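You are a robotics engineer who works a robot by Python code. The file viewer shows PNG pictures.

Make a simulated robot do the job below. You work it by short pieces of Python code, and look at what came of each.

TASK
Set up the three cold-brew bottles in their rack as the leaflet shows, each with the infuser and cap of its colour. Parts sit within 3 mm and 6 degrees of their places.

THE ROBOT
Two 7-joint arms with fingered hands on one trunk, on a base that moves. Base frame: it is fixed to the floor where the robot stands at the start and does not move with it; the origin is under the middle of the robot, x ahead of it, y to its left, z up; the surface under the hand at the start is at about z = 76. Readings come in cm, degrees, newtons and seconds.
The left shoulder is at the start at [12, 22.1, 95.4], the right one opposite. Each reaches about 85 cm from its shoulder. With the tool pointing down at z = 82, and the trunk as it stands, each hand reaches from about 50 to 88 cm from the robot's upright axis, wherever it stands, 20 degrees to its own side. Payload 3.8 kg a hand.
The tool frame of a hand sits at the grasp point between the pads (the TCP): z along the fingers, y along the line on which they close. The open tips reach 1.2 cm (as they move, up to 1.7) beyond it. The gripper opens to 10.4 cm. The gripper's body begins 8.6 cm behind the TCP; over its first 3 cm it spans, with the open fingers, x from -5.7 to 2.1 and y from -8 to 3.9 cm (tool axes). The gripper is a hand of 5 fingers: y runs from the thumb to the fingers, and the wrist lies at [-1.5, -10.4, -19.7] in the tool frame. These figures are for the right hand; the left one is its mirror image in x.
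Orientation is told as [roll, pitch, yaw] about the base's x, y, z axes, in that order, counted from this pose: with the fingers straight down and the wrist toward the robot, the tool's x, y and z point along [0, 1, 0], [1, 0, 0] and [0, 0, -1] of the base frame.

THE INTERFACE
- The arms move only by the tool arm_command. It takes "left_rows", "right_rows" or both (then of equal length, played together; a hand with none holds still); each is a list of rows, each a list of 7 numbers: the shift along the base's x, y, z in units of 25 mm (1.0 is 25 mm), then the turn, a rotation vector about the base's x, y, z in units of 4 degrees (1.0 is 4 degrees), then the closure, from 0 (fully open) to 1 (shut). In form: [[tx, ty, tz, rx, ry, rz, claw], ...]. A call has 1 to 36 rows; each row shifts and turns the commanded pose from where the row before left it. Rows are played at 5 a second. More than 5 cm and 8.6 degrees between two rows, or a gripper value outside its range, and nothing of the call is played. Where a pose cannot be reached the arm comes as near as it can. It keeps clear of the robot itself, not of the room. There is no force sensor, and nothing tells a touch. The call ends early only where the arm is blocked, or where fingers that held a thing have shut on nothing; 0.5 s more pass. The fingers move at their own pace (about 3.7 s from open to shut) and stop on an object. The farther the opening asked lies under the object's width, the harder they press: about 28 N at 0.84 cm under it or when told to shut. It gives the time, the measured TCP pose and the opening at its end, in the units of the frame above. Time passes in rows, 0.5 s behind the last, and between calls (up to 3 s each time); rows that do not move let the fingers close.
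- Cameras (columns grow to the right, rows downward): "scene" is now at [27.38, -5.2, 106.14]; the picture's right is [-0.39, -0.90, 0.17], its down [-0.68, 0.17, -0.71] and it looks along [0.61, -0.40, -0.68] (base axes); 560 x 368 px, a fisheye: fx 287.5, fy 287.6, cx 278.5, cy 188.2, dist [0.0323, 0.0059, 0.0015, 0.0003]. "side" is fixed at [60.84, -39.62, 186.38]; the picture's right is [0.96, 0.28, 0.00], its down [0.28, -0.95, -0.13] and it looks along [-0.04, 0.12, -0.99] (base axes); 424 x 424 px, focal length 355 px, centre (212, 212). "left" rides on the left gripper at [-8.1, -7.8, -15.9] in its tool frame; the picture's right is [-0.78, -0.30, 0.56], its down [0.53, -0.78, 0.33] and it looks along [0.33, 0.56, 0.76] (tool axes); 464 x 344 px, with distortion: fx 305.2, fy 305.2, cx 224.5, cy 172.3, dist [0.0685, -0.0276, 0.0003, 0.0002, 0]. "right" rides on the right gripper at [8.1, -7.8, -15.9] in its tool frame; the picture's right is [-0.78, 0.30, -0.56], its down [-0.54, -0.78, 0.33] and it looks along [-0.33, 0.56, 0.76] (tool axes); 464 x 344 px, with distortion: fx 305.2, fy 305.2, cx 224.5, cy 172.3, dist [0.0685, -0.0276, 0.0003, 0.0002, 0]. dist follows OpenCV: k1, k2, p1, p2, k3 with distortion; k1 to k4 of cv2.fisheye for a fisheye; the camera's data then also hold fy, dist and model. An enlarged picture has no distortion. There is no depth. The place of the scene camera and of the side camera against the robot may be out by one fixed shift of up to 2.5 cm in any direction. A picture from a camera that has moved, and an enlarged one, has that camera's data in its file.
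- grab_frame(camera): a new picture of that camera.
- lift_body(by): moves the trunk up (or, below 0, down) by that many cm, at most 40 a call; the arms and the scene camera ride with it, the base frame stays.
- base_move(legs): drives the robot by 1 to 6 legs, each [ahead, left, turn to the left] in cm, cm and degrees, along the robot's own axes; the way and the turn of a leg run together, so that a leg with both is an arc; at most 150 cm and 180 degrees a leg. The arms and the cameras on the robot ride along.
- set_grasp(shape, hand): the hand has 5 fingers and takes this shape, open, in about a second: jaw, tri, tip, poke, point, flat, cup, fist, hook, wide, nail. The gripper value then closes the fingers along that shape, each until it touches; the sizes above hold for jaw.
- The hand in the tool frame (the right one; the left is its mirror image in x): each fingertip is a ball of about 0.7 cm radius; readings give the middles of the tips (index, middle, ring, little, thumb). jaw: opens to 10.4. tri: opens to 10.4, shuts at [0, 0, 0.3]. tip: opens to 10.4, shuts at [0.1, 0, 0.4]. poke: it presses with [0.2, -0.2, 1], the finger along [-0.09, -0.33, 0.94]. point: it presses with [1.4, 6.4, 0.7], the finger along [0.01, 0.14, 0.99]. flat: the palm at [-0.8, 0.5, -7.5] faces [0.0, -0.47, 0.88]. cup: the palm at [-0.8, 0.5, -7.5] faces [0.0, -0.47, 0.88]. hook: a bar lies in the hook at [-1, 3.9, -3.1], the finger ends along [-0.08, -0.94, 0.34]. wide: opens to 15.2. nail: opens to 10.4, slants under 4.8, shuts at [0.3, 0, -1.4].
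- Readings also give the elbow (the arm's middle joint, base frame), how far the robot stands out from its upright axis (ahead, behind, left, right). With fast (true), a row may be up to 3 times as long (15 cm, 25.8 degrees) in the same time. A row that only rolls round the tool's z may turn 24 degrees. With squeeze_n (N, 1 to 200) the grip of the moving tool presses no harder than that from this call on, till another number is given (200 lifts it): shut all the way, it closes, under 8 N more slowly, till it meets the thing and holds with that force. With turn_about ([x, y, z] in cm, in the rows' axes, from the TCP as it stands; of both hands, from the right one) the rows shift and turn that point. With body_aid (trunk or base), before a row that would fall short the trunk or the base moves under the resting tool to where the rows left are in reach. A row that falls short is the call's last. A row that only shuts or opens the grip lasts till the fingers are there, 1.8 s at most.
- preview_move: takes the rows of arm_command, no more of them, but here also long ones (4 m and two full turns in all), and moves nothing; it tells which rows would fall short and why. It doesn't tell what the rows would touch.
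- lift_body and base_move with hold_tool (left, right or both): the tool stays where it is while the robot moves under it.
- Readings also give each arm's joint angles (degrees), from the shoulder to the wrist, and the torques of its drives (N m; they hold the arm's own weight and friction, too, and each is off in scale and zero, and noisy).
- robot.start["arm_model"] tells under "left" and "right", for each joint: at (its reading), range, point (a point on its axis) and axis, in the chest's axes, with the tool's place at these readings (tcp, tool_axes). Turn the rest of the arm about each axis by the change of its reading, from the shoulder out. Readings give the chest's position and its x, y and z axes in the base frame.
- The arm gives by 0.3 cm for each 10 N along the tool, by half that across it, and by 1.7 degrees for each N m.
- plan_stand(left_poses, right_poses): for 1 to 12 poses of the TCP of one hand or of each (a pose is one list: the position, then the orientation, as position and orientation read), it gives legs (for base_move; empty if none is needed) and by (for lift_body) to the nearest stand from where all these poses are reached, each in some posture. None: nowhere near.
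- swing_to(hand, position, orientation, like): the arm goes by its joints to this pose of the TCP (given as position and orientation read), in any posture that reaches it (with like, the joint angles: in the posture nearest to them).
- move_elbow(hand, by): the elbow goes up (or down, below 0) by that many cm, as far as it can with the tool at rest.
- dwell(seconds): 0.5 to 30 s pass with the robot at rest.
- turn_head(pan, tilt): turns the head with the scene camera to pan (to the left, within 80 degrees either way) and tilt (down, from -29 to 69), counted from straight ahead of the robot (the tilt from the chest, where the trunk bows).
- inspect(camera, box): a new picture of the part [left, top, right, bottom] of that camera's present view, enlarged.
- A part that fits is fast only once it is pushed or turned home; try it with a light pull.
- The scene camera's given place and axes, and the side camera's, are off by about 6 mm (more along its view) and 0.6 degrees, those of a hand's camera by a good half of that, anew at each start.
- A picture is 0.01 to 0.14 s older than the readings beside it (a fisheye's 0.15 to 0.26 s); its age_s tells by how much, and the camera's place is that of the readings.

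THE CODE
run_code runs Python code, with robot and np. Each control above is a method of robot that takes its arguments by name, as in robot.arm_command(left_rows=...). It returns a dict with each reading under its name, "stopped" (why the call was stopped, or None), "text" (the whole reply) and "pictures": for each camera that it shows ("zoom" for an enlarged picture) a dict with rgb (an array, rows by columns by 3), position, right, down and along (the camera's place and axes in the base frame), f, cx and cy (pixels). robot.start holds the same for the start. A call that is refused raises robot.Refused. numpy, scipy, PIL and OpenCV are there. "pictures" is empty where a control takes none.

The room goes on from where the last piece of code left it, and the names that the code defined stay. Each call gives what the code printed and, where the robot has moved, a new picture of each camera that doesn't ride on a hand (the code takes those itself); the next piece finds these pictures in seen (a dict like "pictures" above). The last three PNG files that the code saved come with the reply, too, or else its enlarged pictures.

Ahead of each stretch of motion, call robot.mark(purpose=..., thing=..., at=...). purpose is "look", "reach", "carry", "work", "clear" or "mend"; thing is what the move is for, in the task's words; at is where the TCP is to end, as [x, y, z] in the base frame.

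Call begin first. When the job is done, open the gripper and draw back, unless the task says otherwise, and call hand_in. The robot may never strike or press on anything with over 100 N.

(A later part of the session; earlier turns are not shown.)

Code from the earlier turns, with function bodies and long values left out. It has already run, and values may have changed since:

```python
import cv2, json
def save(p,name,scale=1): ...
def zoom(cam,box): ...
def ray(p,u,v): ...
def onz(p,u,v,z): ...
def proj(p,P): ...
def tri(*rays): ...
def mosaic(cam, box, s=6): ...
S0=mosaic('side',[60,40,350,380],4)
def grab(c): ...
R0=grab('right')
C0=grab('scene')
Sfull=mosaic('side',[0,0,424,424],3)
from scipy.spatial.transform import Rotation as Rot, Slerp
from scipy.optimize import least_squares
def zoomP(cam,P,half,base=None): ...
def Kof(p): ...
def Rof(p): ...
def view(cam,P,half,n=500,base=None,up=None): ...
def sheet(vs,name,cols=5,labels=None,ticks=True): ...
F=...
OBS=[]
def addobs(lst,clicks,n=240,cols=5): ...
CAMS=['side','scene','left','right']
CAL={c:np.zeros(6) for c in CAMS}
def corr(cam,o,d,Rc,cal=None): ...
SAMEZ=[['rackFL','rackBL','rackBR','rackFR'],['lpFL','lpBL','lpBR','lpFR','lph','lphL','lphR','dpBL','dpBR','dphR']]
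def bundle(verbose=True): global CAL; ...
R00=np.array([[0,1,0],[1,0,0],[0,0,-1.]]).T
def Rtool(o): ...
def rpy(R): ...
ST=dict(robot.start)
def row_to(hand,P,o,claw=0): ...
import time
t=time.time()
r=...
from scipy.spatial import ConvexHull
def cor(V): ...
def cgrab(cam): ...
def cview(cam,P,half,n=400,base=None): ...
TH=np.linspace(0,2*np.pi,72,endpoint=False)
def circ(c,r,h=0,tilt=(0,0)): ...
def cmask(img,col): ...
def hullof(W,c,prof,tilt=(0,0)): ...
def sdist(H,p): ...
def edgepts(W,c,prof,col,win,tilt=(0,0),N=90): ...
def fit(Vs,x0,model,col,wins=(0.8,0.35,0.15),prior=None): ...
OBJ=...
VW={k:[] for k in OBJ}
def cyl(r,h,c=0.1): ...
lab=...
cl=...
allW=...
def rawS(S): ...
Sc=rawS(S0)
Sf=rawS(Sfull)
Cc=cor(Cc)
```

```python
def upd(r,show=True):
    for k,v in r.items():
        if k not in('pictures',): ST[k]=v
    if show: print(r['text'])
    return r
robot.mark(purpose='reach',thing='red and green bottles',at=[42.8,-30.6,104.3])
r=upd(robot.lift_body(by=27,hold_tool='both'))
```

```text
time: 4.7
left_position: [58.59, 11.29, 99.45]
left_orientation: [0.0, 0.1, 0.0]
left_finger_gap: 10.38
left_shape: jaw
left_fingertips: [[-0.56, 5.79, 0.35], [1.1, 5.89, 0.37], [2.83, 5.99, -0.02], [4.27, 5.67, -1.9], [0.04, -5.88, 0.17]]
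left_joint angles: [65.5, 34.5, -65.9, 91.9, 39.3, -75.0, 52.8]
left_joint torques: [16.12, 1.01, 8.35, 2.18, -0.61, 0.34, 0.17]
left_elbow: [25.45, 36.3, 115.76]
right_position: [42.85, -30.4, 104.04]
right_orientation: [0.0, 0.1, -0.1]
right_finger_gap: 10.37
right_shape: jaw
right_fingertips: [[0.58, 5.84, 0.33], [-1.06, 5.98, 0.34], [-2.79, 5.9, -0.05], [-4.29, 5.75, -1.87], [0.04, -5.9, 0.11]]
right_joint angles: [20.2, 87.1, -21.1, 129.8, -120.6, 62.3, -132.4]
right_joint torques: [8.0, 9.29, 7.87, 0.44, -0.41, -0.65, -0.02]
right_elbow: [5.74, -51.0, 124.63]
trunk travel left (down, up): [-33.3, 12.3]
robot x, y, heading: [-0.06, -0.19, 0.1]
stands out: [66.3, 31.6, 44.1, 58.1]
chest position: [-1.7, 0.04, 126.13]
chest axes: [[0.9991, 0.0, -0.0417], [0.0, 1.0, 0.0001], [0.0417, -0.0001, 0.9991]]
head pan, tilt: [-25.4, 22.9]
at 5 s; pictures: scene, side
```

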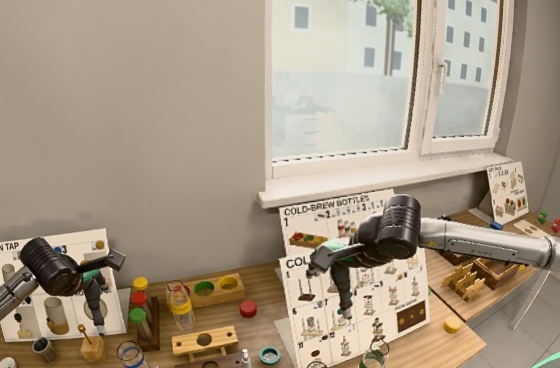

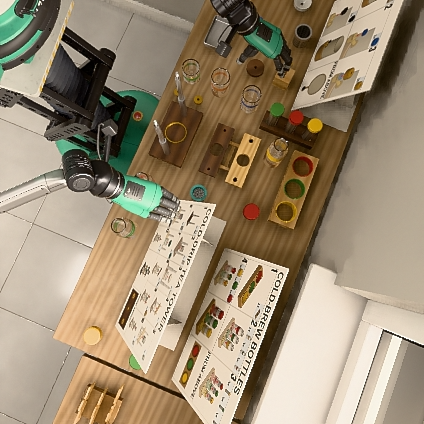

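```python
S1=mosaic('side',[0,0,260,260],5); save(S1,'a.png')
print({k:(v if k!='rgb' else v.shape) for k,v in seen['scene'].items()})
b=cgrab('scene')
lst=[(k,cview('scene',F[k],3.0,240,b)) for k in F]; lst=[(k,v) for k,v in lst if v is not None]
sheet([v for k,v in lst],'b.png',5,[k for k,v in lst])
```

```text
{'position': array([ 12.81,  -5.21, 141.54]), 'right': array([-0.43, -0.9 ,  0.02]), 'down': array([-0.39,  0.17, -0.91]), 'along': array([ 0.82, -0.4 , -0.42]), 'f': 287.5, 'cx': 278.5, 'cy': 188.2, 'fy': 287.6, 'dist': array([0.03, 0.01, 0.  , 0.  ]), 'model': 'fisheye', 'age_s': 0.249, 'rgb': (368, 560, 3)}
at 5 s; pictures: a.png, b.png
```

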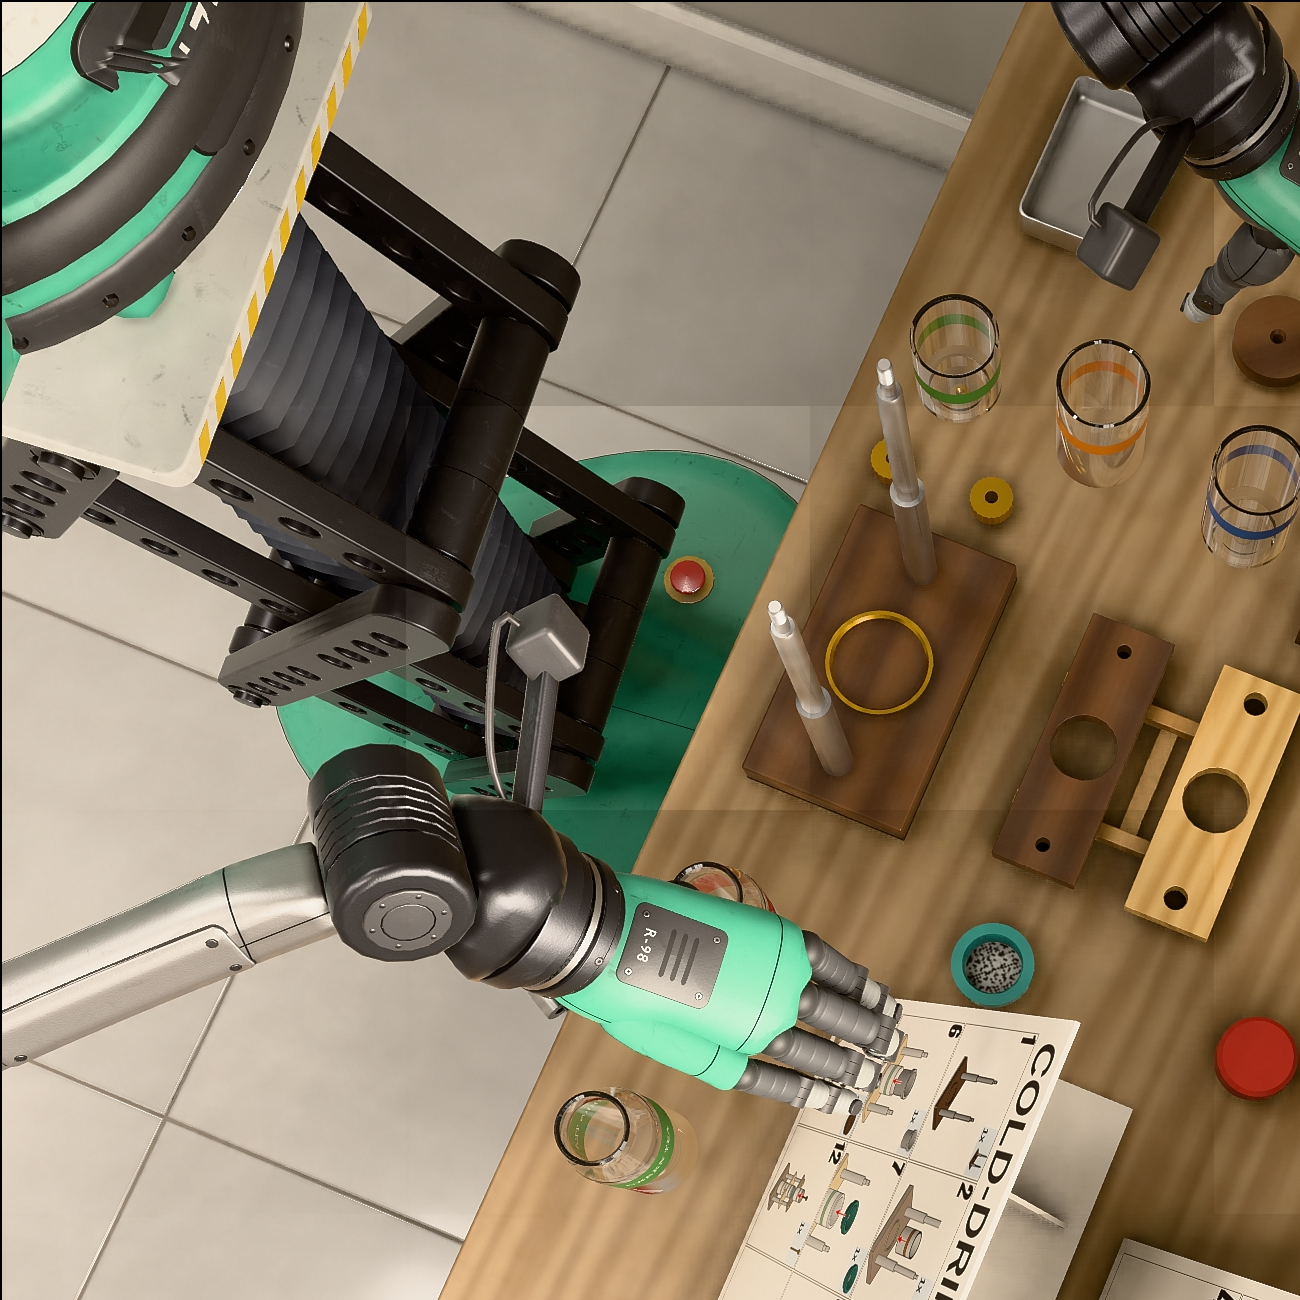

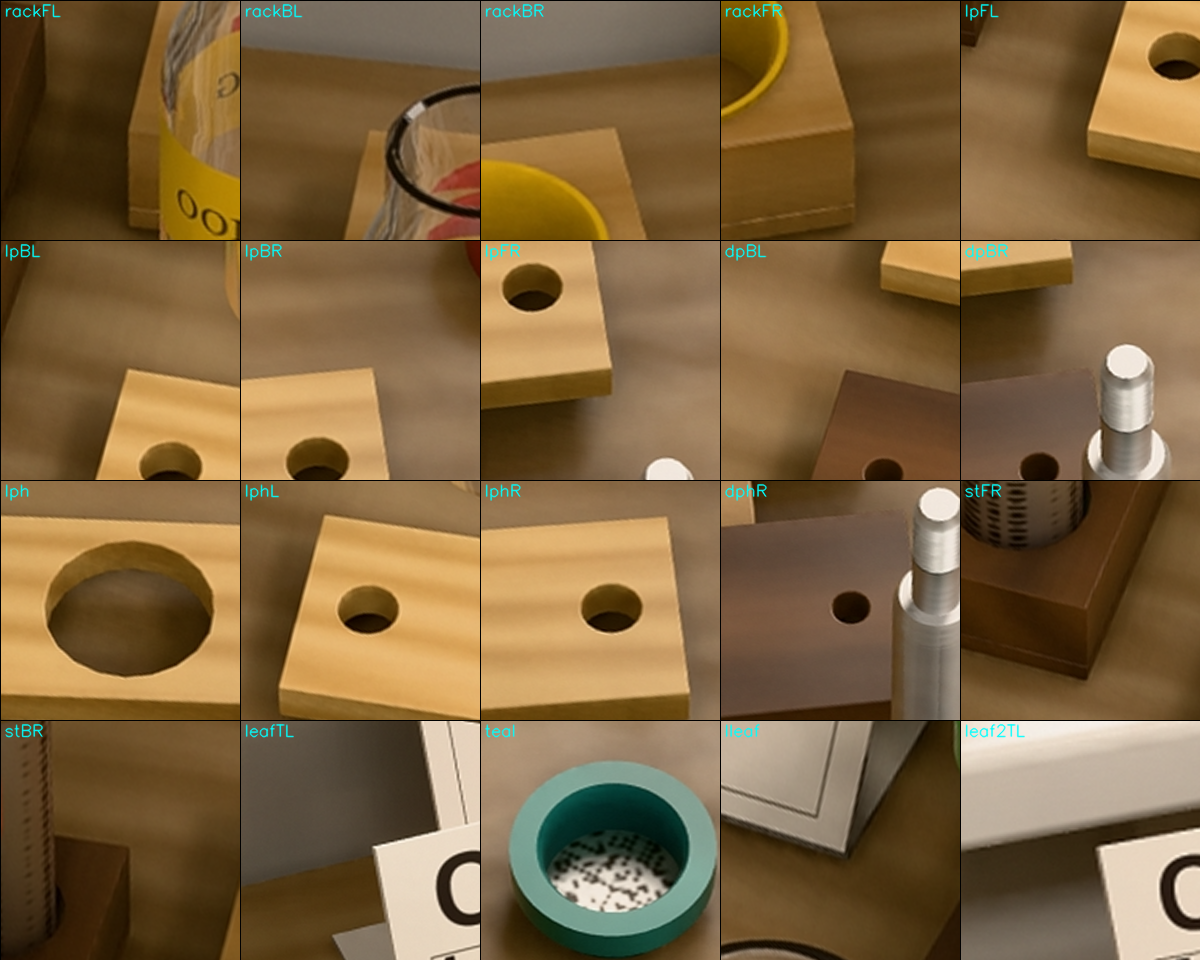

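```python
addobs(lst,[(129,131),(369,130),(615,128),(853,127),(1088,129),(128,369),(372,368),(611,368),(846,370),(1090,368),(129,608),(368,609),(611,608),(851,607),(1087,607),(129,847),(373,847),(613,848),(846,857),(1097,848)])
def bundle(verbose=True):
    global CAL
    keys=sorted({o[0] for o in OBS}); shots=sorted({(o[1],)+tuple(np.round(o[2],1)) for o in OBS if o[1]!='side'}); nk=27+3*len(keys)
    sid=[shots.index((o[1],)+tuple(np.round(o[2],1))) if o[1]!='side' else -1 for o in OBS]
    O=np.array([o[2] for o in OBS]);D=np.array([o[3] for o in OBS]);RC=np.array([o[4] for o in OBS]);ci=np.array([CAMS.index(o[1]) for o in OBS]);ki=np.array([keys.index(o[0]) for o in OBS])
    def un(x):
        cal={c:x[6*i:6*i+6] for i,c in enumerate(CAMS)}; cal['shift']=x[24:27]
        return cal,{k:x[27+3*i:30+3*i] for i,k in enumerate(keys)}
    def res(x):
        cal,P=un(x); so=np.vstack([x[nk:].reshape(-1,3),np.zeros(3)]); C=x[:24].reshape(4,6)
        o2=O+np.einsum('nji,nj->ni',RC,C[ci,:3])+(ci<2)[:,None]*cal['shift']+so[sid]
        dR=Rot.from_rotvec(np.radians(C[:,3:])).as_matrix()[ci]
        d2=np.einsum('nji,njk,nkl,nl->ni',RC,dR,RC,D)
        r=list((np.cross(x[27:nk].reshape(-1,3)[ki]-o2,d2)/0.04).ravel())
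        for c in CAMS:
            s=np.array([.45,.45,.8,.4,.4,.4])*(1 if c in('side','scene') else .55); r+=list(cal[c]/s)
        r+=list(cal['shift']/1.2)+list(x[nk:]/0.05)
        for g in SAMEZ:
            zz=np.array([P[k][2] for k in g if k in P]); r+=list((zz-zz.mean())/0.02)
        for k,(Q,s) in KNOWN.items(): r+=list((P[k]-Q)/s)
        return np.array(r)
    x0=np.concatenate([CAL[c] for c in CAMS]+[CAL['shift']]+[F[k] for k in keys]+[np.zeros(3*len(shots))])
    s=least_squares(res,x0,loss='soft_l1',f_scale=2)
    CAL,P=un(s.x); F.update(P)
    cov=np.linalg.inv(s.jac.T@s.jac); sd=np.sqrt(np.diag(cov)); sc,sP=un(sd)
    for c in CAL: print(c,CAL[c],sc[c])
    for k in ['rackBR','rackBL','lph','leafTL']: print(k,P[k],sP[k])
    for k in KNOWN: print(k,P[k]-KNOWN[k][0])
    print([(a[0],b) for a,b in zip(shots,s.x[nk:].reshape(-1,3))])
    e=np.linalg.norm(res(s.x)[:3*len(OBS)].reshape(-1,3),axis=1)*0.04
    print('rms',np.sqrt((e**2).mean()),[(OBS[i][0],OBS[i][1],round(float(e[i]),2)) for i in np.argsort(-e)[:5]])
KNOWN={}
bundle()
S1c=rawS(S1)
for z in (60,65,70,75,80,85,90,95): print(z,onz(S1c,580,280,z),onz(S1c,458,632,z),'plate',onz(S1c,200,475,z),onz(S1c,370,20,z))
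print('wall',onz(S1c,800,110,0))
def tips(hand):
    return np.array(ST[hand+'_position'])+np.array(ST[hand+'_fingertips'])@Rtool(ST[hand+'_orientation']).T
vs=[]
for hand in('left','right'):
    T=tips(hand)
    for cam in('side','scene',hand):
        b=cgrab(cam)
        for P in (T[1],T[4]):
            V=cview(cam,P,3.5,300,b)
            if V is None: vs.append(None);continue
            W=cor(V); W['ov']=W['rgb'].copy()
            for q in T:
                u=proj(W,q)[0]; cv2.circle(W['ov'],tuple((u*16).astype(int)),int(16*0.7*W['f']/np.linalg.norm(q-W['position'])),(0,255,255),1,cv2.LINE_AA,4)
            vs.append(W)
sheet(vs,'a.png',6)
```

```text
side [-0.52  0.01  0.28 -0.05  0.33 -0.14] [0.4  0.36 0.45 0.14 0.15 0.13]
scene [-0.25 -0.19  1.09  0.25 -0.11  0.57] [0.34 0.29 0.31 0.11 0.11 0.09]
left [-0.21  0.08  0.05 -0.11 -0.12  0.06] [0.23 0.2  0.31 0.17 0.2  0.16]
right [ 0.09  0.13  0.55 -0.1  -0.06 -0.16] [0.21 0.21 0.31 0.13 0.12 0.12]
shift [-0.39 -0.39  0.93] [0.42 0.4  0.42]
rackBR [ 81.91 -24.76  79.72] [0.3  0.23 0.32]
rackBL [84.02 -1.35 79.72] [0.3  0.23 0.32]
lph [61.41 -7.96 78.38] [0.26 0.21 0.32]
leafTL [ 57.76 -27.51 102.46] [0.26 0.22 0.29]
[('left', array([0.  , 0.01, 0.  ])), ('right', array([ 0.  , -0.01, -0.  ])), ('scene', array([0.01, 0.02, 0.  ])), ('scene', array([-0.01, -0.02,  0.  ]))]
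rms 0.03187348359533252 [('rackFL', 'scene', 0.17), ('lleaf', 'side', 0.1), ('rackFR', 'scene', 0.07), ('rackFR', 'right', 0.05), ('lleaf', 'scene', 0.05)]
60 [ 4.08 23.06 60.  ] [ 4.19 -6.04 60.  ] plate [-18.3   0.1  60. ] [-18.35  38.95  60.  ]
65 [ 6.28 20.57 65.  ] [ 6.38 -7.39 65.  ] plate [-15.22  -1.49  65.  ] [-15.26  35.83  65.  ]
70 [ 8.48 18.09 70.  ] [ 8.58 -8.73 70.  ] plate [-12.14  -3.07  70.  ] [-12.18  32.72  70.  ]
75 [10.68 15.6  75.  ] [ 10.77 -10.07  75.  ] plate [-9.06 -4.65 75.  ] [-9.1  29.61 75.  ]
80 [12.88 13.11 80.  ] [ 12.97 -11.41  80.  ] plate [-5.98 -6.24 80.  ] [-6.02 26.5  80.  ]
85 [15.07 10.63 85.  ] [ 15.16 -12.75  85.  ] plate [-2.9  -7.82 85.  ] [-2.94 23.38 85.  ]
90 [17.27  8.14 90.  ] [ 17.36 -14.09  90.  ] plate [ 0.18 -9.4  90.  ] [ 0.14 20.27 90.  ]
95 [19.47  5.65 95.  ] [ 19.55 -15.43  95.  ] plate [  3.26 -10.99  95.  ] [ 3.23 17.16 95.  ]
wall [-4.84 79.68  0.  ]
at 5 s; pictures: a.png
```

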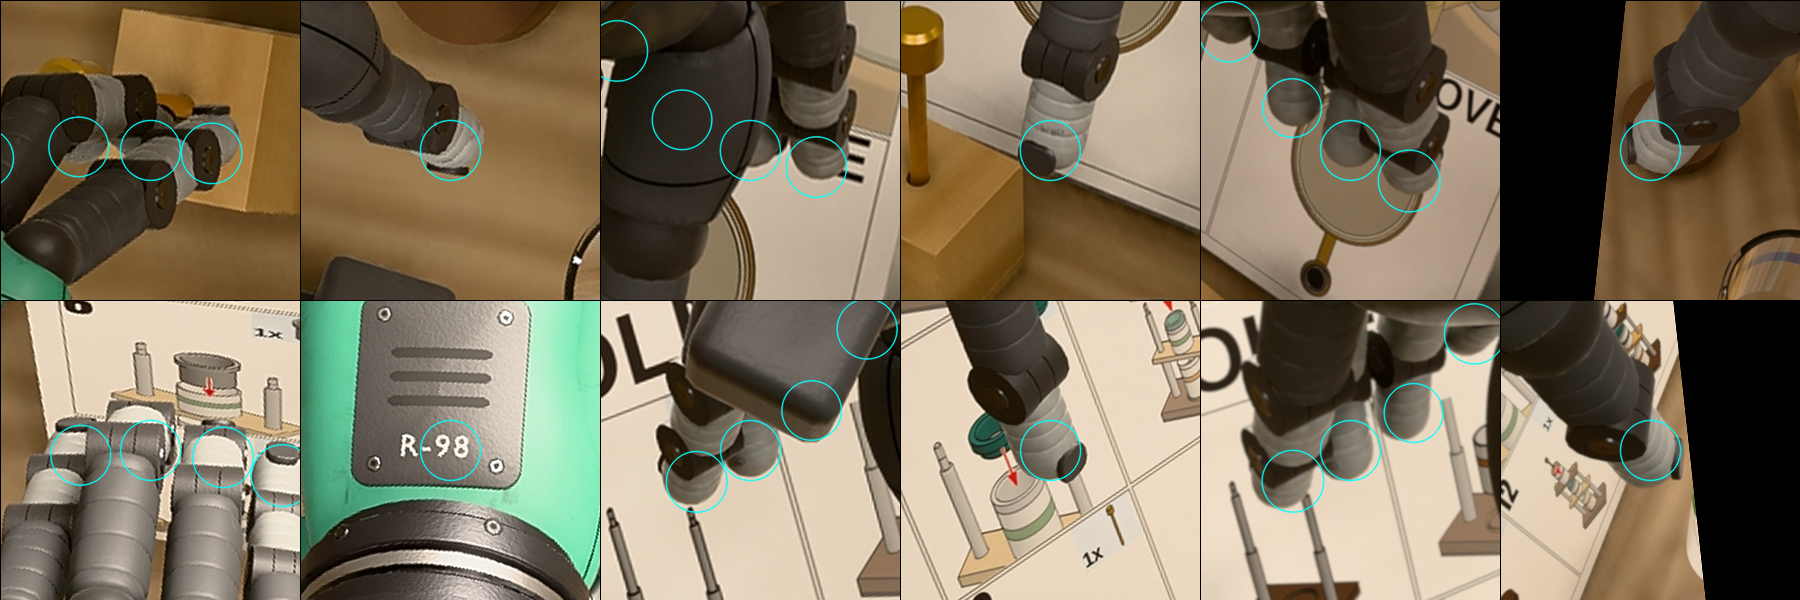

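```python
AM=robot.start['arm_model']
def fk(hand,q,cp=None,ca=None):
    m=AM[hand]; R=np.eye(3);t=np.zeros(3);pts=[]
    for i in range(7):
        p=np.array(m['point'][i]);a=np.array(m['axis'][i]); pts.append(R@p+t)
        Ri=Rot.from_rotvec(a/np.linalg.norm(a)*np.radians(q[i]-m['at'][i])).as_matrix()
        t=t+R@(p-Ri@p); R=R@Ri
    pts.append(R@np.array(m['tcp'])+t); Rt=R@np.array(m['tool_axes']).T
    cp=np.array(ST['chest position'] if cp is None else cp); A=np.array(ST['chest axes'] if ca is None else ca).T
    return np.array(pts)@A.T+cp,A@Rt
for h in('left','right'):
    p,R=fk(h,ST[h+'_joint angles']); print(h,p[[1,3,5,7]],rpy(R))
CMD={h:[np.array(ST[h+'_position'],float),Rtool([0,0,0]),0.0] for h in('left','right')}
def path(hand,wps,start=None,acc=1.0):
    """wps: (pos, rpy or matrix or None, claw or None, cm per row, blend radius). Returns poses at 5 Hz."""
    p0,R0_,c0=start or CMD[hand]
    P=[np.array(p0,float)];Rs=[R0_];C=[c0];V=[];B=[0]
    for w in wps:
        P.append(np.array(w[0],float)); o=w[1]
        Rs.append(Rs[-1] if o is None else (Rtool(o) if np.ndim(o)==1 else o)); C.append(C[-1] if w[2] is None else w[2]); V.append(w[3]); B.append(w[4] if len(w)>4 else 0)
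    n=len(wps); Q=[np.r_[P[i],np.degrees(Rot.from_matrix(Rs[i]@Rs[0].T).as_rotvec()),C[i]] for i in range(n+1)]
    Ls=[max(np.linalg.norm(P[i+1]-P[i]),1e-6) for i in range(n)]
    pts=[Q[0]];vv=[V[0]];cur=Q[0]
    for i in range(n):
        if i<n-1 and B[i+1]>0:
            a=Q[i+1]+(Q[i]-Q[i+1])*min(B[i+1]/Ls[i],.5); b=Q[i+1]+(Q[i+2]-Q[i+1])*min(B[i+1]/Ls[i+1],.5)
        else: a=b=Q[i+1]
        for t in np.linspace(0,1,80)[1:]: pts.append(cur+(a-cur)*t);vv.append(V[i])
        if a is not b:
            for t in np.linspace(0,1,40)[1:]: pts.append((1-t)**2*a+2*t*(1-t)*Q[i+1]+t*t*b);vv.append(V[i]*(1-t)+V[i+1]*t)
        cur=b
    pts=np.array(pts);vv=np.array(vv,float);d=np.diff(pts,axis=0)
    ds=np.maximum.reduce([np.linalg.norm(d[:,:3],axis=1),np.linalg.norm(d[:,3:6],axis=1)*0.6,abs(d[:,6])*vv[1:]/0.05,np.full(len(d),1e-7)])
    v=vv.copy();v[0]=v[-1]=0.05
    for i in range(1,len(v)): v[i]=min(v[i],np.sqrt(v[i-1]**2+2*acc*ds[i-1]))
    for i in range(len(v)-2,-1,-1): v[i]=min(v[i],np.sqrt(v[i+1]**2+2*acc*ds[i]))
    T=np.r_[0,np.cumsum(2*ds/(v[1:]+v[:-1]))]; N=int(np.ceil(T[-1])); ts=np.linspace(0,T[-1],N+1)[1:]
    S=np.stack([np.interp(ts,T,pts[:,j]) for j in range(7)],1)
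    return [[s[:3],Rot.from_rotvec(np.radians(s[3:6])).as_matrix()@Rs[0],float(np.clip(s[6],0,1))] for s in S]
def torows(hand,poses):
    p,R,c=CMD[hand];rows=[]
    for q,S,cl in poses:
        rows.append([float(x) for x in np.r_[(q-p)/2.5,np.degrees(Rot.from_matrix(S@R.T).as_rotvec())/4,cl]]);p,R=q,S
    return rows
def brief(hands=('left','right')):
    for h in hands:
        print(h,'pos',ST[h+'_position'],'cmd',CMD[h][0],'ori',ST[h+'_orientation'],'cmd',rpy(CMD[h][1]),'gap',ST[h+'_finger_gap'],'claw',round(CMD[h][2],2),'\n  tips',ST[h+'_fingertips'],'\n  q',ST[h+'_joint angles'],'tau',ST[h+'_joint torques'],'elbow',ST[h+'_elbow'])
    print('t',ST['time'],'chest',ST['chest position'],'base',ST['robot x, y, heading'])
def prep(left,right):
    D={h:list(p) for h,p in(('left',left),('right',right)) if p}; n=max(len(p) for p in D.values())
    for h in D: D[h]+=[D[h][-1]]*(n-len(D[h]))
    return D,n
def pv(left=None,right=None):
    D,n=prep(left,right); r=robot.preview_move(**{h+'_rows':torows(h,p) for h,p in D.items()}); print(n,'rows:','\n'.join(l for l in r['text'].split('\n') if 'fingertips' not in l)); return 'would fall short' not in r['text']
def go(left=None,right=None,check=True,**kw):
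    D,n=prep(left,right); assert n<=36,n
    if check and not pv(left,right): raise Exception('preview short')
    r=robot.arm_command(**{h+'_rows':torows(h,p) for h,p in D.items()},**kw); upd(r,False)
    for h in D: CMD[h]=list(D[h][-1])
    extra=[l for l in r['text'].split('\n') if l.split(':')[0] not in robot.start]
    if extra: print('NOTE',extra)
    brief(list(D))
    if r['stopped']: raise Exception('STOPPED '+str(r['stopped']))
    return r
for k in cl:
    P,e=tri(*[ray(cor(V),*c) for V,c in zip(VW[k],cl[k]) if c]); print(k,'rim',P,e); OBJ[k]=P
pr=path('right',[([33.9,-38.9,100],[0,0,0],0.3,3,3),([33.9,-38.9,95],None,0.38,2)])
pl=path('left',[([56,10,112],[0,0,-5],0.1,4,5),([37,-6,112],[0,0,-20],0.38,4)])
pv(pl,pr)
```

```text
left [[  2.26  22.15 125.98]
 [ 25.63  36.47 115.49]
 [ 48.24  12.8  119.08]
 [ 58.63  11.29  99.34]] [ 0.02  0.14 -0.12]
right [[  2.26 -22.07 125.98]
 [  5.66 -51.18 124.41]
 [ 32.41 -31.98 123.78]
 [ 42.85 -30.5  104.05]] [-0.04  0.02 -0.03]
boty rim [70.22 -4.58 91.47] [0.02, 0.02, 0.01]
botr rim [ 35.85 -25.02  91.42] [0.03, 0.03]
botg rim [ 33.89 -38.85  91.45] [0.01, 0.01]
13 rows: every row is in reach
at 5 s; pictures: scene, side
```

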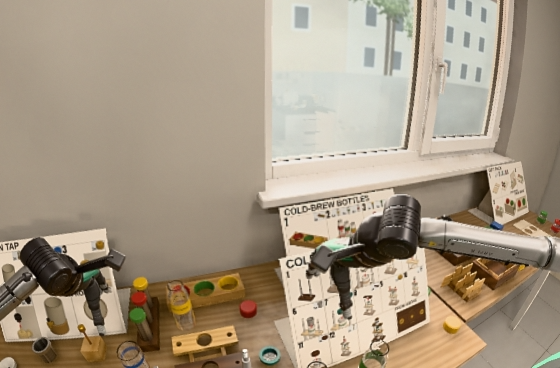

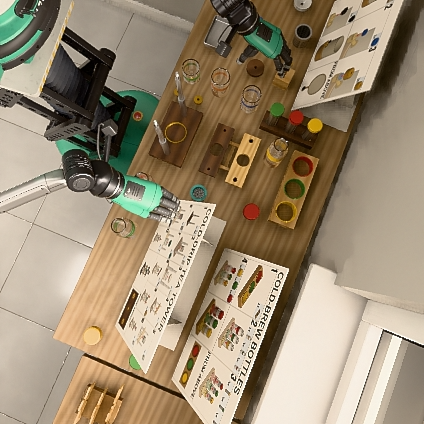

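```python
robot.mark(purpose='reach',thing='green bottle',at=[33.9,-38.7,91])
upd(robot.turn_head(pan=-12,tilt=50),False)
upd(robot.set_grasp(shape='tri',hand='right'),False)
upd(robot.set_grasp(shape='tri',hand='left'),False)
brief()
pr=path('right',[([33.9,-38.7,100],[0,0,0],0.28,3,3),([33.9,-38.7,95],None,0.38,2)])
pl=path('left',[([56,10,112],[0,0,-5],0.15,4,5),([39,-4,112],[0,0,-20],0.38,4)])
go(pl,pr)
save(grab('right'),'a.png',2)
```

```text
left pos [58.63, 11.34, 99.55] cmd [58.59 11.29 99.45] ori [0.0, 0.0, 0.0] cmd [0. 0. 0.] gap 10.19 claw 0.0 
  tips [[-0.84, 5.82, 0.3], [0.89, 5.92, 0.41], [2.41, -0.77, -5.29], [3.57, -0.91, -5.67], [0.03, -6.01, 0.19]] 
  q [65.6, 34.5, -65.8, 91.9, 39.3, -75.1, 52.8] tau [16.02, 0.61, 7.97, 2.19, -0.57, 0.38, 0.12] elbow [25.45, 36.18, 115.43]
right pos [42.81, -30.61, 104.13] cmd [ 42.85 -30.4  104.04] ori [0.0, 0.0, -0.1] cmd [0. 0. 0.] gap 10.23 claw 0.0 
  tips [[0.78, 5.8, 0.26], [-0.9, 5.95, 0.39], [-2.44, -0.68, -5.52], [-3.62, -0.81, -6.05], [0.01, -6.03, 0.26]] 
  q [20.3, 87.1, -21.1, 129.8, -120.5, 62.3, -132.4] tau [7.65, 8.81, 7.73, 0.55, -0.46, -0.52, 0.05] elbow [5.56, -51.25, 124.57]
t 7.8 chest [-1.71, 0.04, 126.13] base [-0.06, -0.19, 0.1]
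13 rows: every row is in reach
NOTE ["left joints allow a turn about the tool's z of: [220.0, -140.0]", "right joints allow a turn about the tool's z of: [330.0, -100.0]"]
left pos [39.11, -3.9, 112.18] cmd [ 39.  -4. 112.] ori [0.0, -0.4, -20.0] cmd [  0.   0. -20.] gap 6.48 claw 0.38 
  tips [[-0.87, 3.91, 0.4], [0.88, 3.89, 0.37], [2.45, -0.74, -5.55], [3.59, -0.79, -6.22], [-0.1, -4.09, 0.2]] 
  q [74.7, 23.9, -64.6, 122.8, 49.2, -99.6, 63.6] tau [12.65, -0.9, 7.59, 0.27, -0.61, 0.19, 0.14] elbow [28.96, 31.47, 119.03]
right pos [33.85, -38.89, 95.0] cmd [ 33.9 -38.7  95. ] ori [0.0, 0.0, -0.1] cmd [0. 0. 0.] gap 6.38 claw 0.38 
  tips [[0.93, 3.94, 0.37], [-0.89, 3.87, 0.37], [-2.44, -0.68, -5.52], [-3.61, -0.83, -6.21], [-0.06, -4.0, 0.35]] 
  q [28.2, 113.8, -60.6, 133.3, -138.9, 24.6, -116.5] tau [4.48, 10.16, 6.07, 0.35, -0.19, -0.33, 0.01] elbow [-0.61, -49.66, 135.21]
t 10.8 chest [-1.77, -0.05, 126.23] base [-0.06, -0.19, 0.1]
at 11 s; pictures: scene, side, a.png
```

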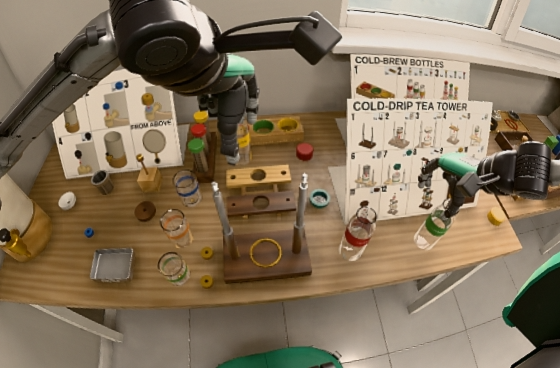

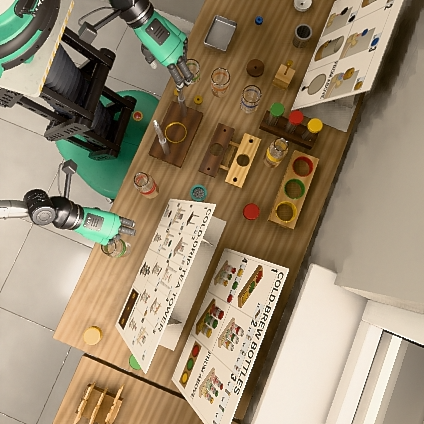

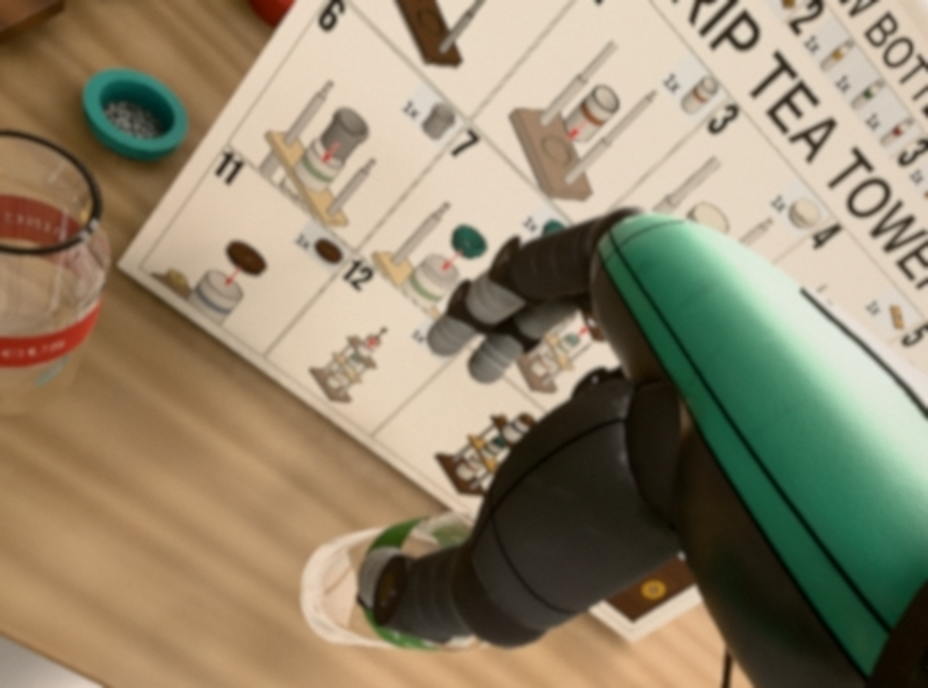

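```python
CMD['right'][0]+=[-0.04,-0.18,0.08]; CMD['left'][0]+=[0.07,0.02,0.1]
def hold(hand,claws,last=None):
    p,R,c=last or CMD[hand]; return [[p.copy(),R,cl] for cl in claws]
pr=path('right',[([33.92,-38.85,90.85],None,0.42,1.5)])
pr+=hold('right',[0.48,0.54,0.6,0.66,0.76,0.76],pr[-1])
go(None,pr,squeeze_n=16)
BAND=[(2.76,-4.72),(2.76,-7.9)]
def drawc(W,pts,col=(0,0,255)):
    if 'ov' not in W: W['ov']=W['rgb'].copy()
    cv2.polylines(W['ov'],[(proj(W,pts)*16).astype(np.int32)],True,col,1,cv2.LINE_AA,4)
def drawtips(W,hand):
    if 'ov' not in W: W['ov']=W['rgb'].copy()
    for q in tips(hand)[[0,1,4]]:
        u=proj(W,q)[0]; cv2.circle(W['ov'],tuple((u*16).astype(int)),int(16*0.7*W['f']/np.linalg.norm(q-W['position'])),(255,255,0),1,cv2.LINE_AA,4)
def showbottle(P,cams,tilt=(0,0),hand=None):
    Ws=[]
    for cam in cams:
        V=cview(cam,np.array(P)-[0,0,7],9.5,600)
        if V is None: continue
        W=cor(V)
        for r_,h in [(2.03,0)]+BAND+[(2.7,-15.15)]: drawc(W,circ(P,r_,h,tilt))
        if hand: drawtips(W,hand)
        Ws.append(W)
    return Ws
Ws=showbottle(OBJ['botg'],['side','scene','right'],hand='right')+showbottle(OBJ['botr'],['side','scene','left'])
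sheet(Ws,'a.png',3)
```

```text
11 rows: every row is in reach
NOTE ["right joints allow a turn about the tool's z of: [330.0, -20.0]"]
right pos [33.98, -38.64, 91.05] cmd [ 33.92 -38.85  90.85] ori [0.0, 0.0, -0.1] cmd [0. 0. 0.] gap 2.32 claw 0.76 
  tips [[0.91, 1.93, 0.4], [-0.94, 1.92, 0.38], [-2.44, -0.68, -5.52], [-3.61, -0.83, -6.21], [0.0, -1.99, 0.38]] 
  q [29.5, 106.7, -66.6, 129.6, -149.8, 25.8, -110.9] tau [4.62, 9.72, 6.05, 0.86, -0.3, -0.28, 0.06] elbow [0.65, -50.87, 131.92]
t 14.6 chest [-1.76, -0.04, 126.23] base [-0.06, -0.19, 0.1]
at 15 s; pictures: scene, side, a.png
```

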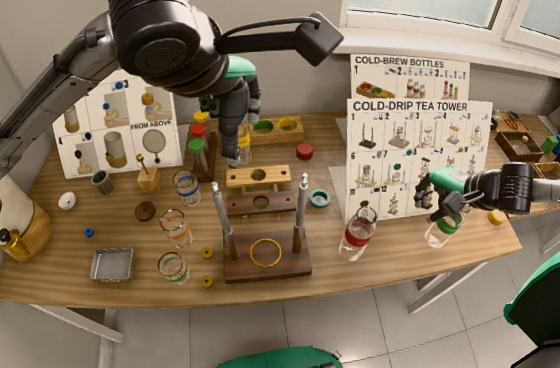

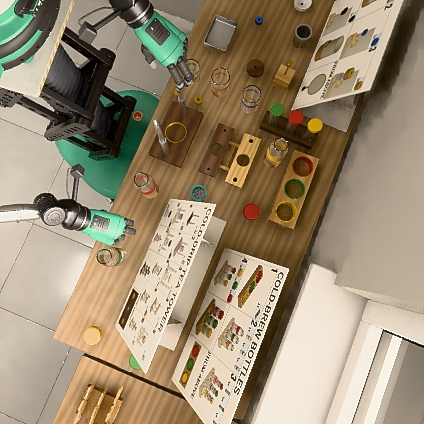

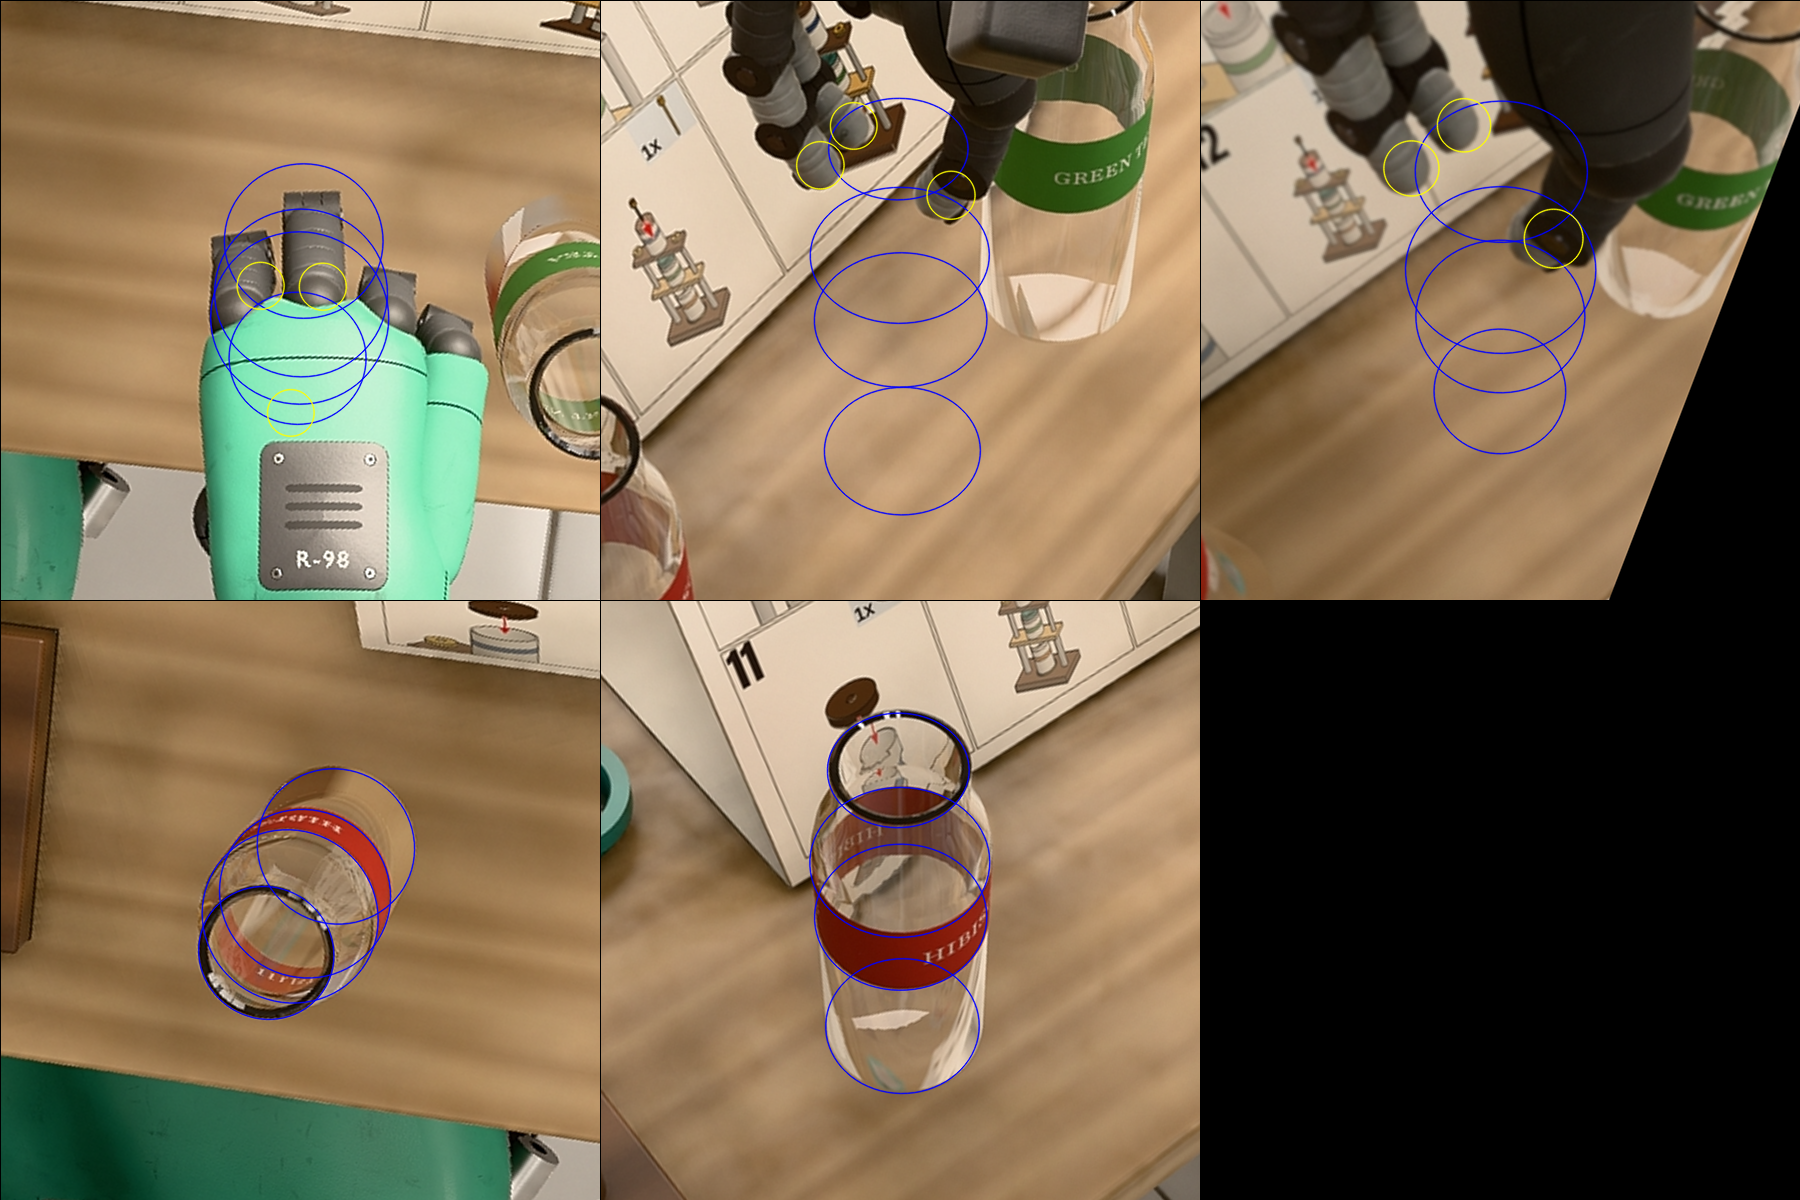

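```python
Vs=[cview(c,[33,-48,84],9.5,600) for c in('side','scene','right')]
P=onz(cor(Ws[0]['raw']),598,393,91.45);print(P)
x,e,W2=fit(Vs,P[:2],lambda x:([x[0],x[1],91.45],BAND,(0,0)),'g');print(x,e)
for W in W2: drawc(W,circ([x[0],x[1],91.45],2.03))
T=np.array(ST['right_position'])
W3=[cor(cview(c,T+[0,0,2],6,600)) for c in('scene','right')]+[cor(cview('left',np.array(ST['left_position'])+[0,0,2],7,600))]
sheet(W2+W3,'a.png',3)
print(ST['text'])
```

```text
[ 32.87 -47.77  91.45]
[ 32.88 -47.81] 0.043
time: 14.6
left_position: [39.12, -3.89, 112.17]
left_orientation: [-0.3, -0.3, -20.1]
left_finger_gap: 6.49
left_shape: tri
left_fingertips: [[-0.87, 3.91, 0.4], [0.88, 3.89, 0.37], [2.45, -0.74, -5.55], [3.59, -0.79, -6.22], [-0.1, -4.09, 0.2]]
left_joint angles: [74.7, 23.9, -64.6, 122.8, 49.3, -99.6, 63.6]
left_joint torques: [13.0, -0.66, 7.51, 0.28, -0.66, 0.2, 0.16]
left_elbow: [28.96, 31.47, 119.03]
right_position: [33.98, -38.64, 91.05]
right_orientation: [0.0, 0.0, -0.1]
right_finger_gap: 2.32
right_shape: tri
right_fingertips: [[0.91, 1.93, 0.4], [-0.94, 1.92, 0.38], [-2.44, -0.68, -5.52], [-3.61, -0.83, -6.21], [0.0, -1.99, 0.38]]
right_joint angles: [29.5, 106.7, -66.6, 129.6, -149.8, 25.8, -110.9]
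right_joint torques: [4.62, 9.72, 6.05, 0.86, -0.3, -0.28, 0.06]
right_elbow: [0.65, -50.87, 131.92]
right joints allow a turn about the tool's z of: [330.0, -20.0]
trunk travel left (down, up): [-33.3, 12.3]
robot x, y, heading: [-0.06, -0.19, 0.1]
stands out: [46.2, 31.6, 38.1, 57.6]
chest position: [-1.76, -0.04, 126.23]
chest axes: [[0.9992, 0.0, -0.0412], [0.0, 1.0, 0.0001], [0.0412, -0.0001, 0.9992]]
head pan, tilt: [-12.1, 50.0]
at 15 s; pictures: a.png
```

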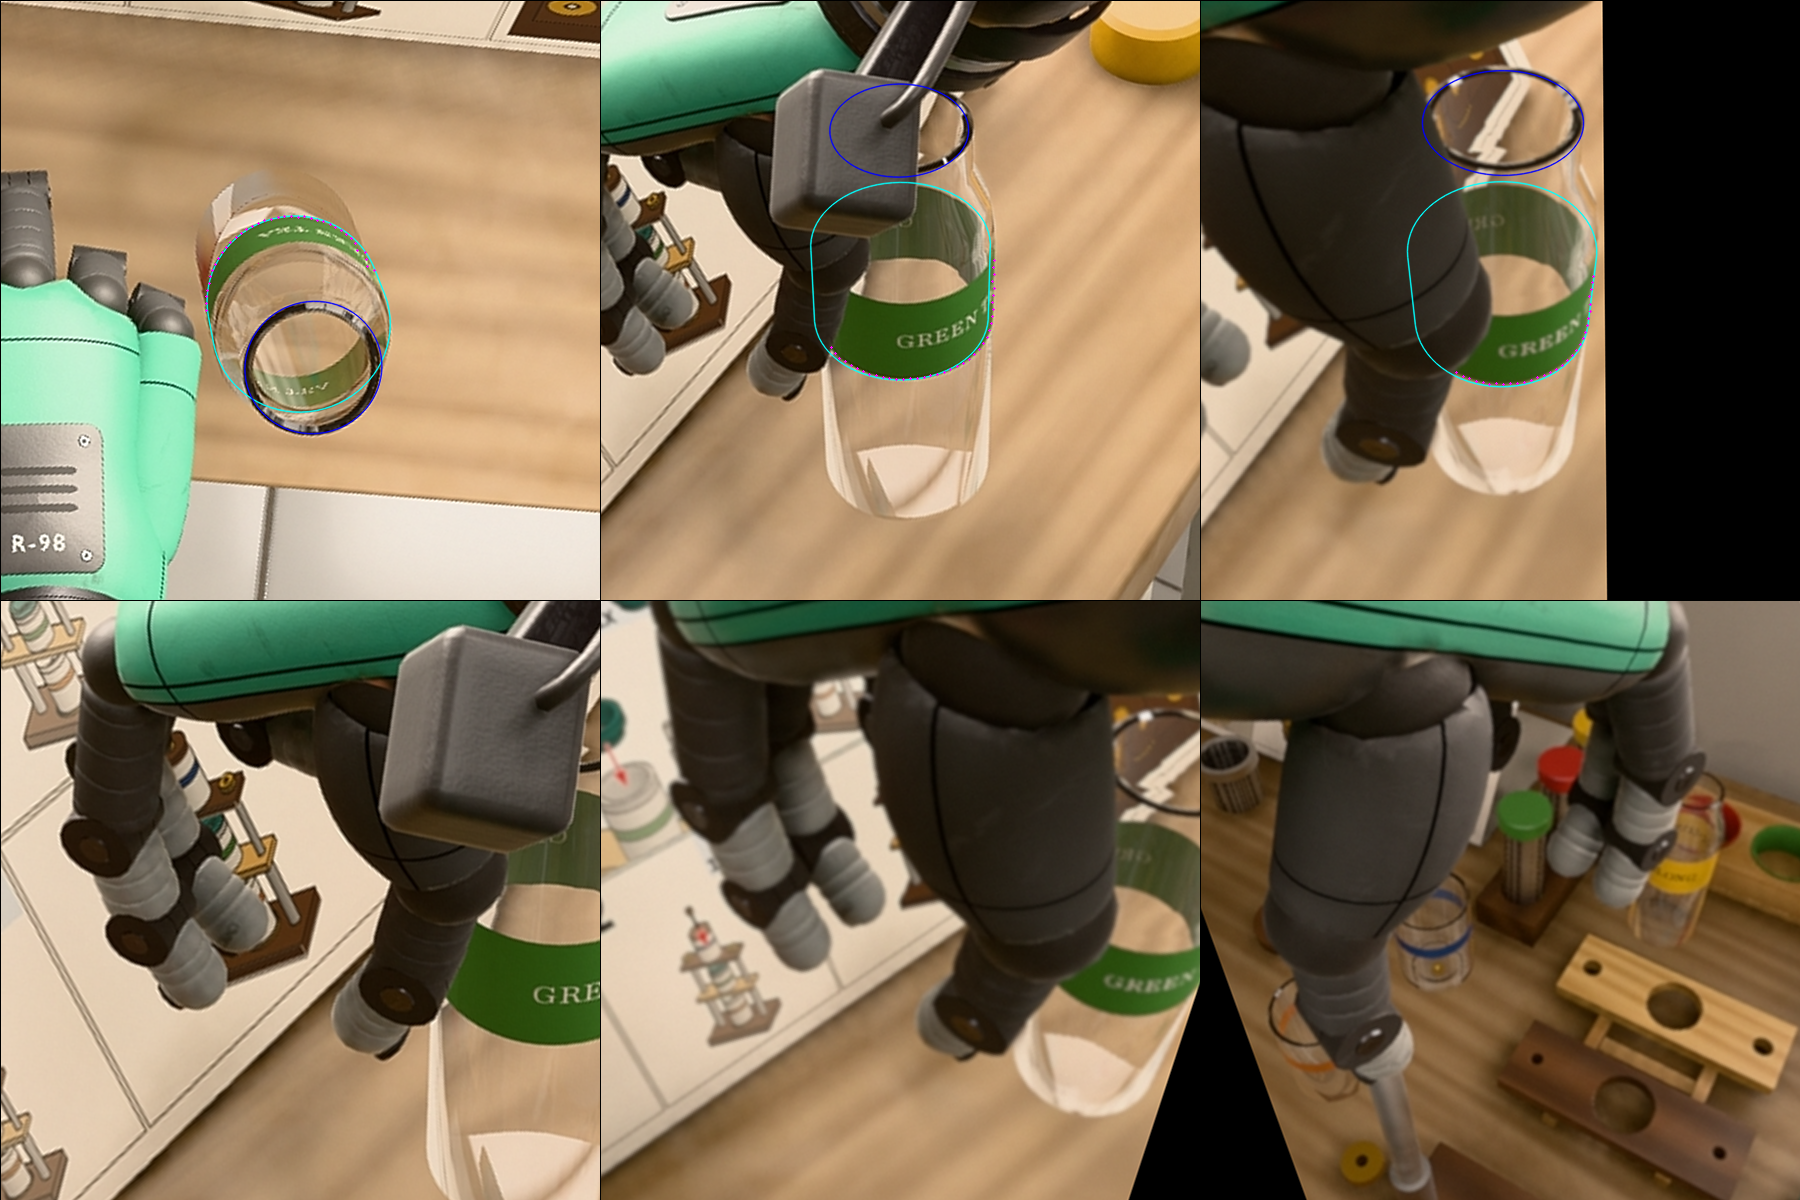

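```python
sb=cor(cgrab('side'))
print('t0',onz(sb,122,226,85),'t11',onz(sb,115,247,85),'now',onz(sb,110,256,85))
robot.mark(purpose='mend',thing='green bottle',at=[32.9,-47.85,90.85])
CMD['right'][0]+=[0.03,0.1,0.1]
pr=path('right',[([33.9,-39.3,96.5],None,0.6,2.5,3),([32.9,-47.85,96.5],None,0.38,2.5,1),([32.9,-47.85,95],None,0.36,2)])
go(None,pr)
def fitbottle(P,col,cams,hand=None,name='a.png'):
    Vs=[cview(c,np.array(P)-[0,0,7],9.5,600) for c in cams]
    x,e,W2=fit(Vs,P[:2],lambda x:([x[0],x[1],P[2]],BAND,(0,0)),col);print('bottle',col,x,e)
    for W in W2:
        drawc(W,circ([x[0],x[1],P[2]],2.03))
        if hand: drawtips(W,hand)
    sheet(W2,name,3); return np.r_[x,P[2]],W2
Pg,W2=fitbottle([32.9,-47.85,91.45],'g',('side','scene','right'),'right')
```

```text
t0 [ 33.15 -38.52  85.  ] t11 [ 33.12 -44.8   85.  ] now [ 32.56 -47.62  85.  ]
11 rows: every row is in reach
NOTE ["right joints allow a turn about the tool's z of: [360.0, -110.0]"]
right pos [32.81, -47.92, 94.99] cmd [ 32.9  -47.85  95.  ] ori [0.0, 0.0, -0.1] cmd [0. 0. 0.] gap 6.88 claw 0.36 
  tips [[0.87, 4.0, 0.44], [-0.92, 3.94, 0.4], [-2.44, -0.68, -5.52], [-3.61, -0.83, -6.21], [-0.03, -4.11, 0.26]] 
  q [13.8, 122.4, -57.4, 120.9, -125.4, 3.3, -127.8] tau [4.88, 11.32, 5.03, -1.66, -0.08, -0.4, 0.03] elbow [1.43, -47.94, 139.8]
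t 17.2 chest [-1.76, -0.06, 126.23] base [-0.06, -0.19, 0.1]
bottle g [ 32.79 -47.9 ] 0.027
at 17 s; pictures: scene, side, a.png
```

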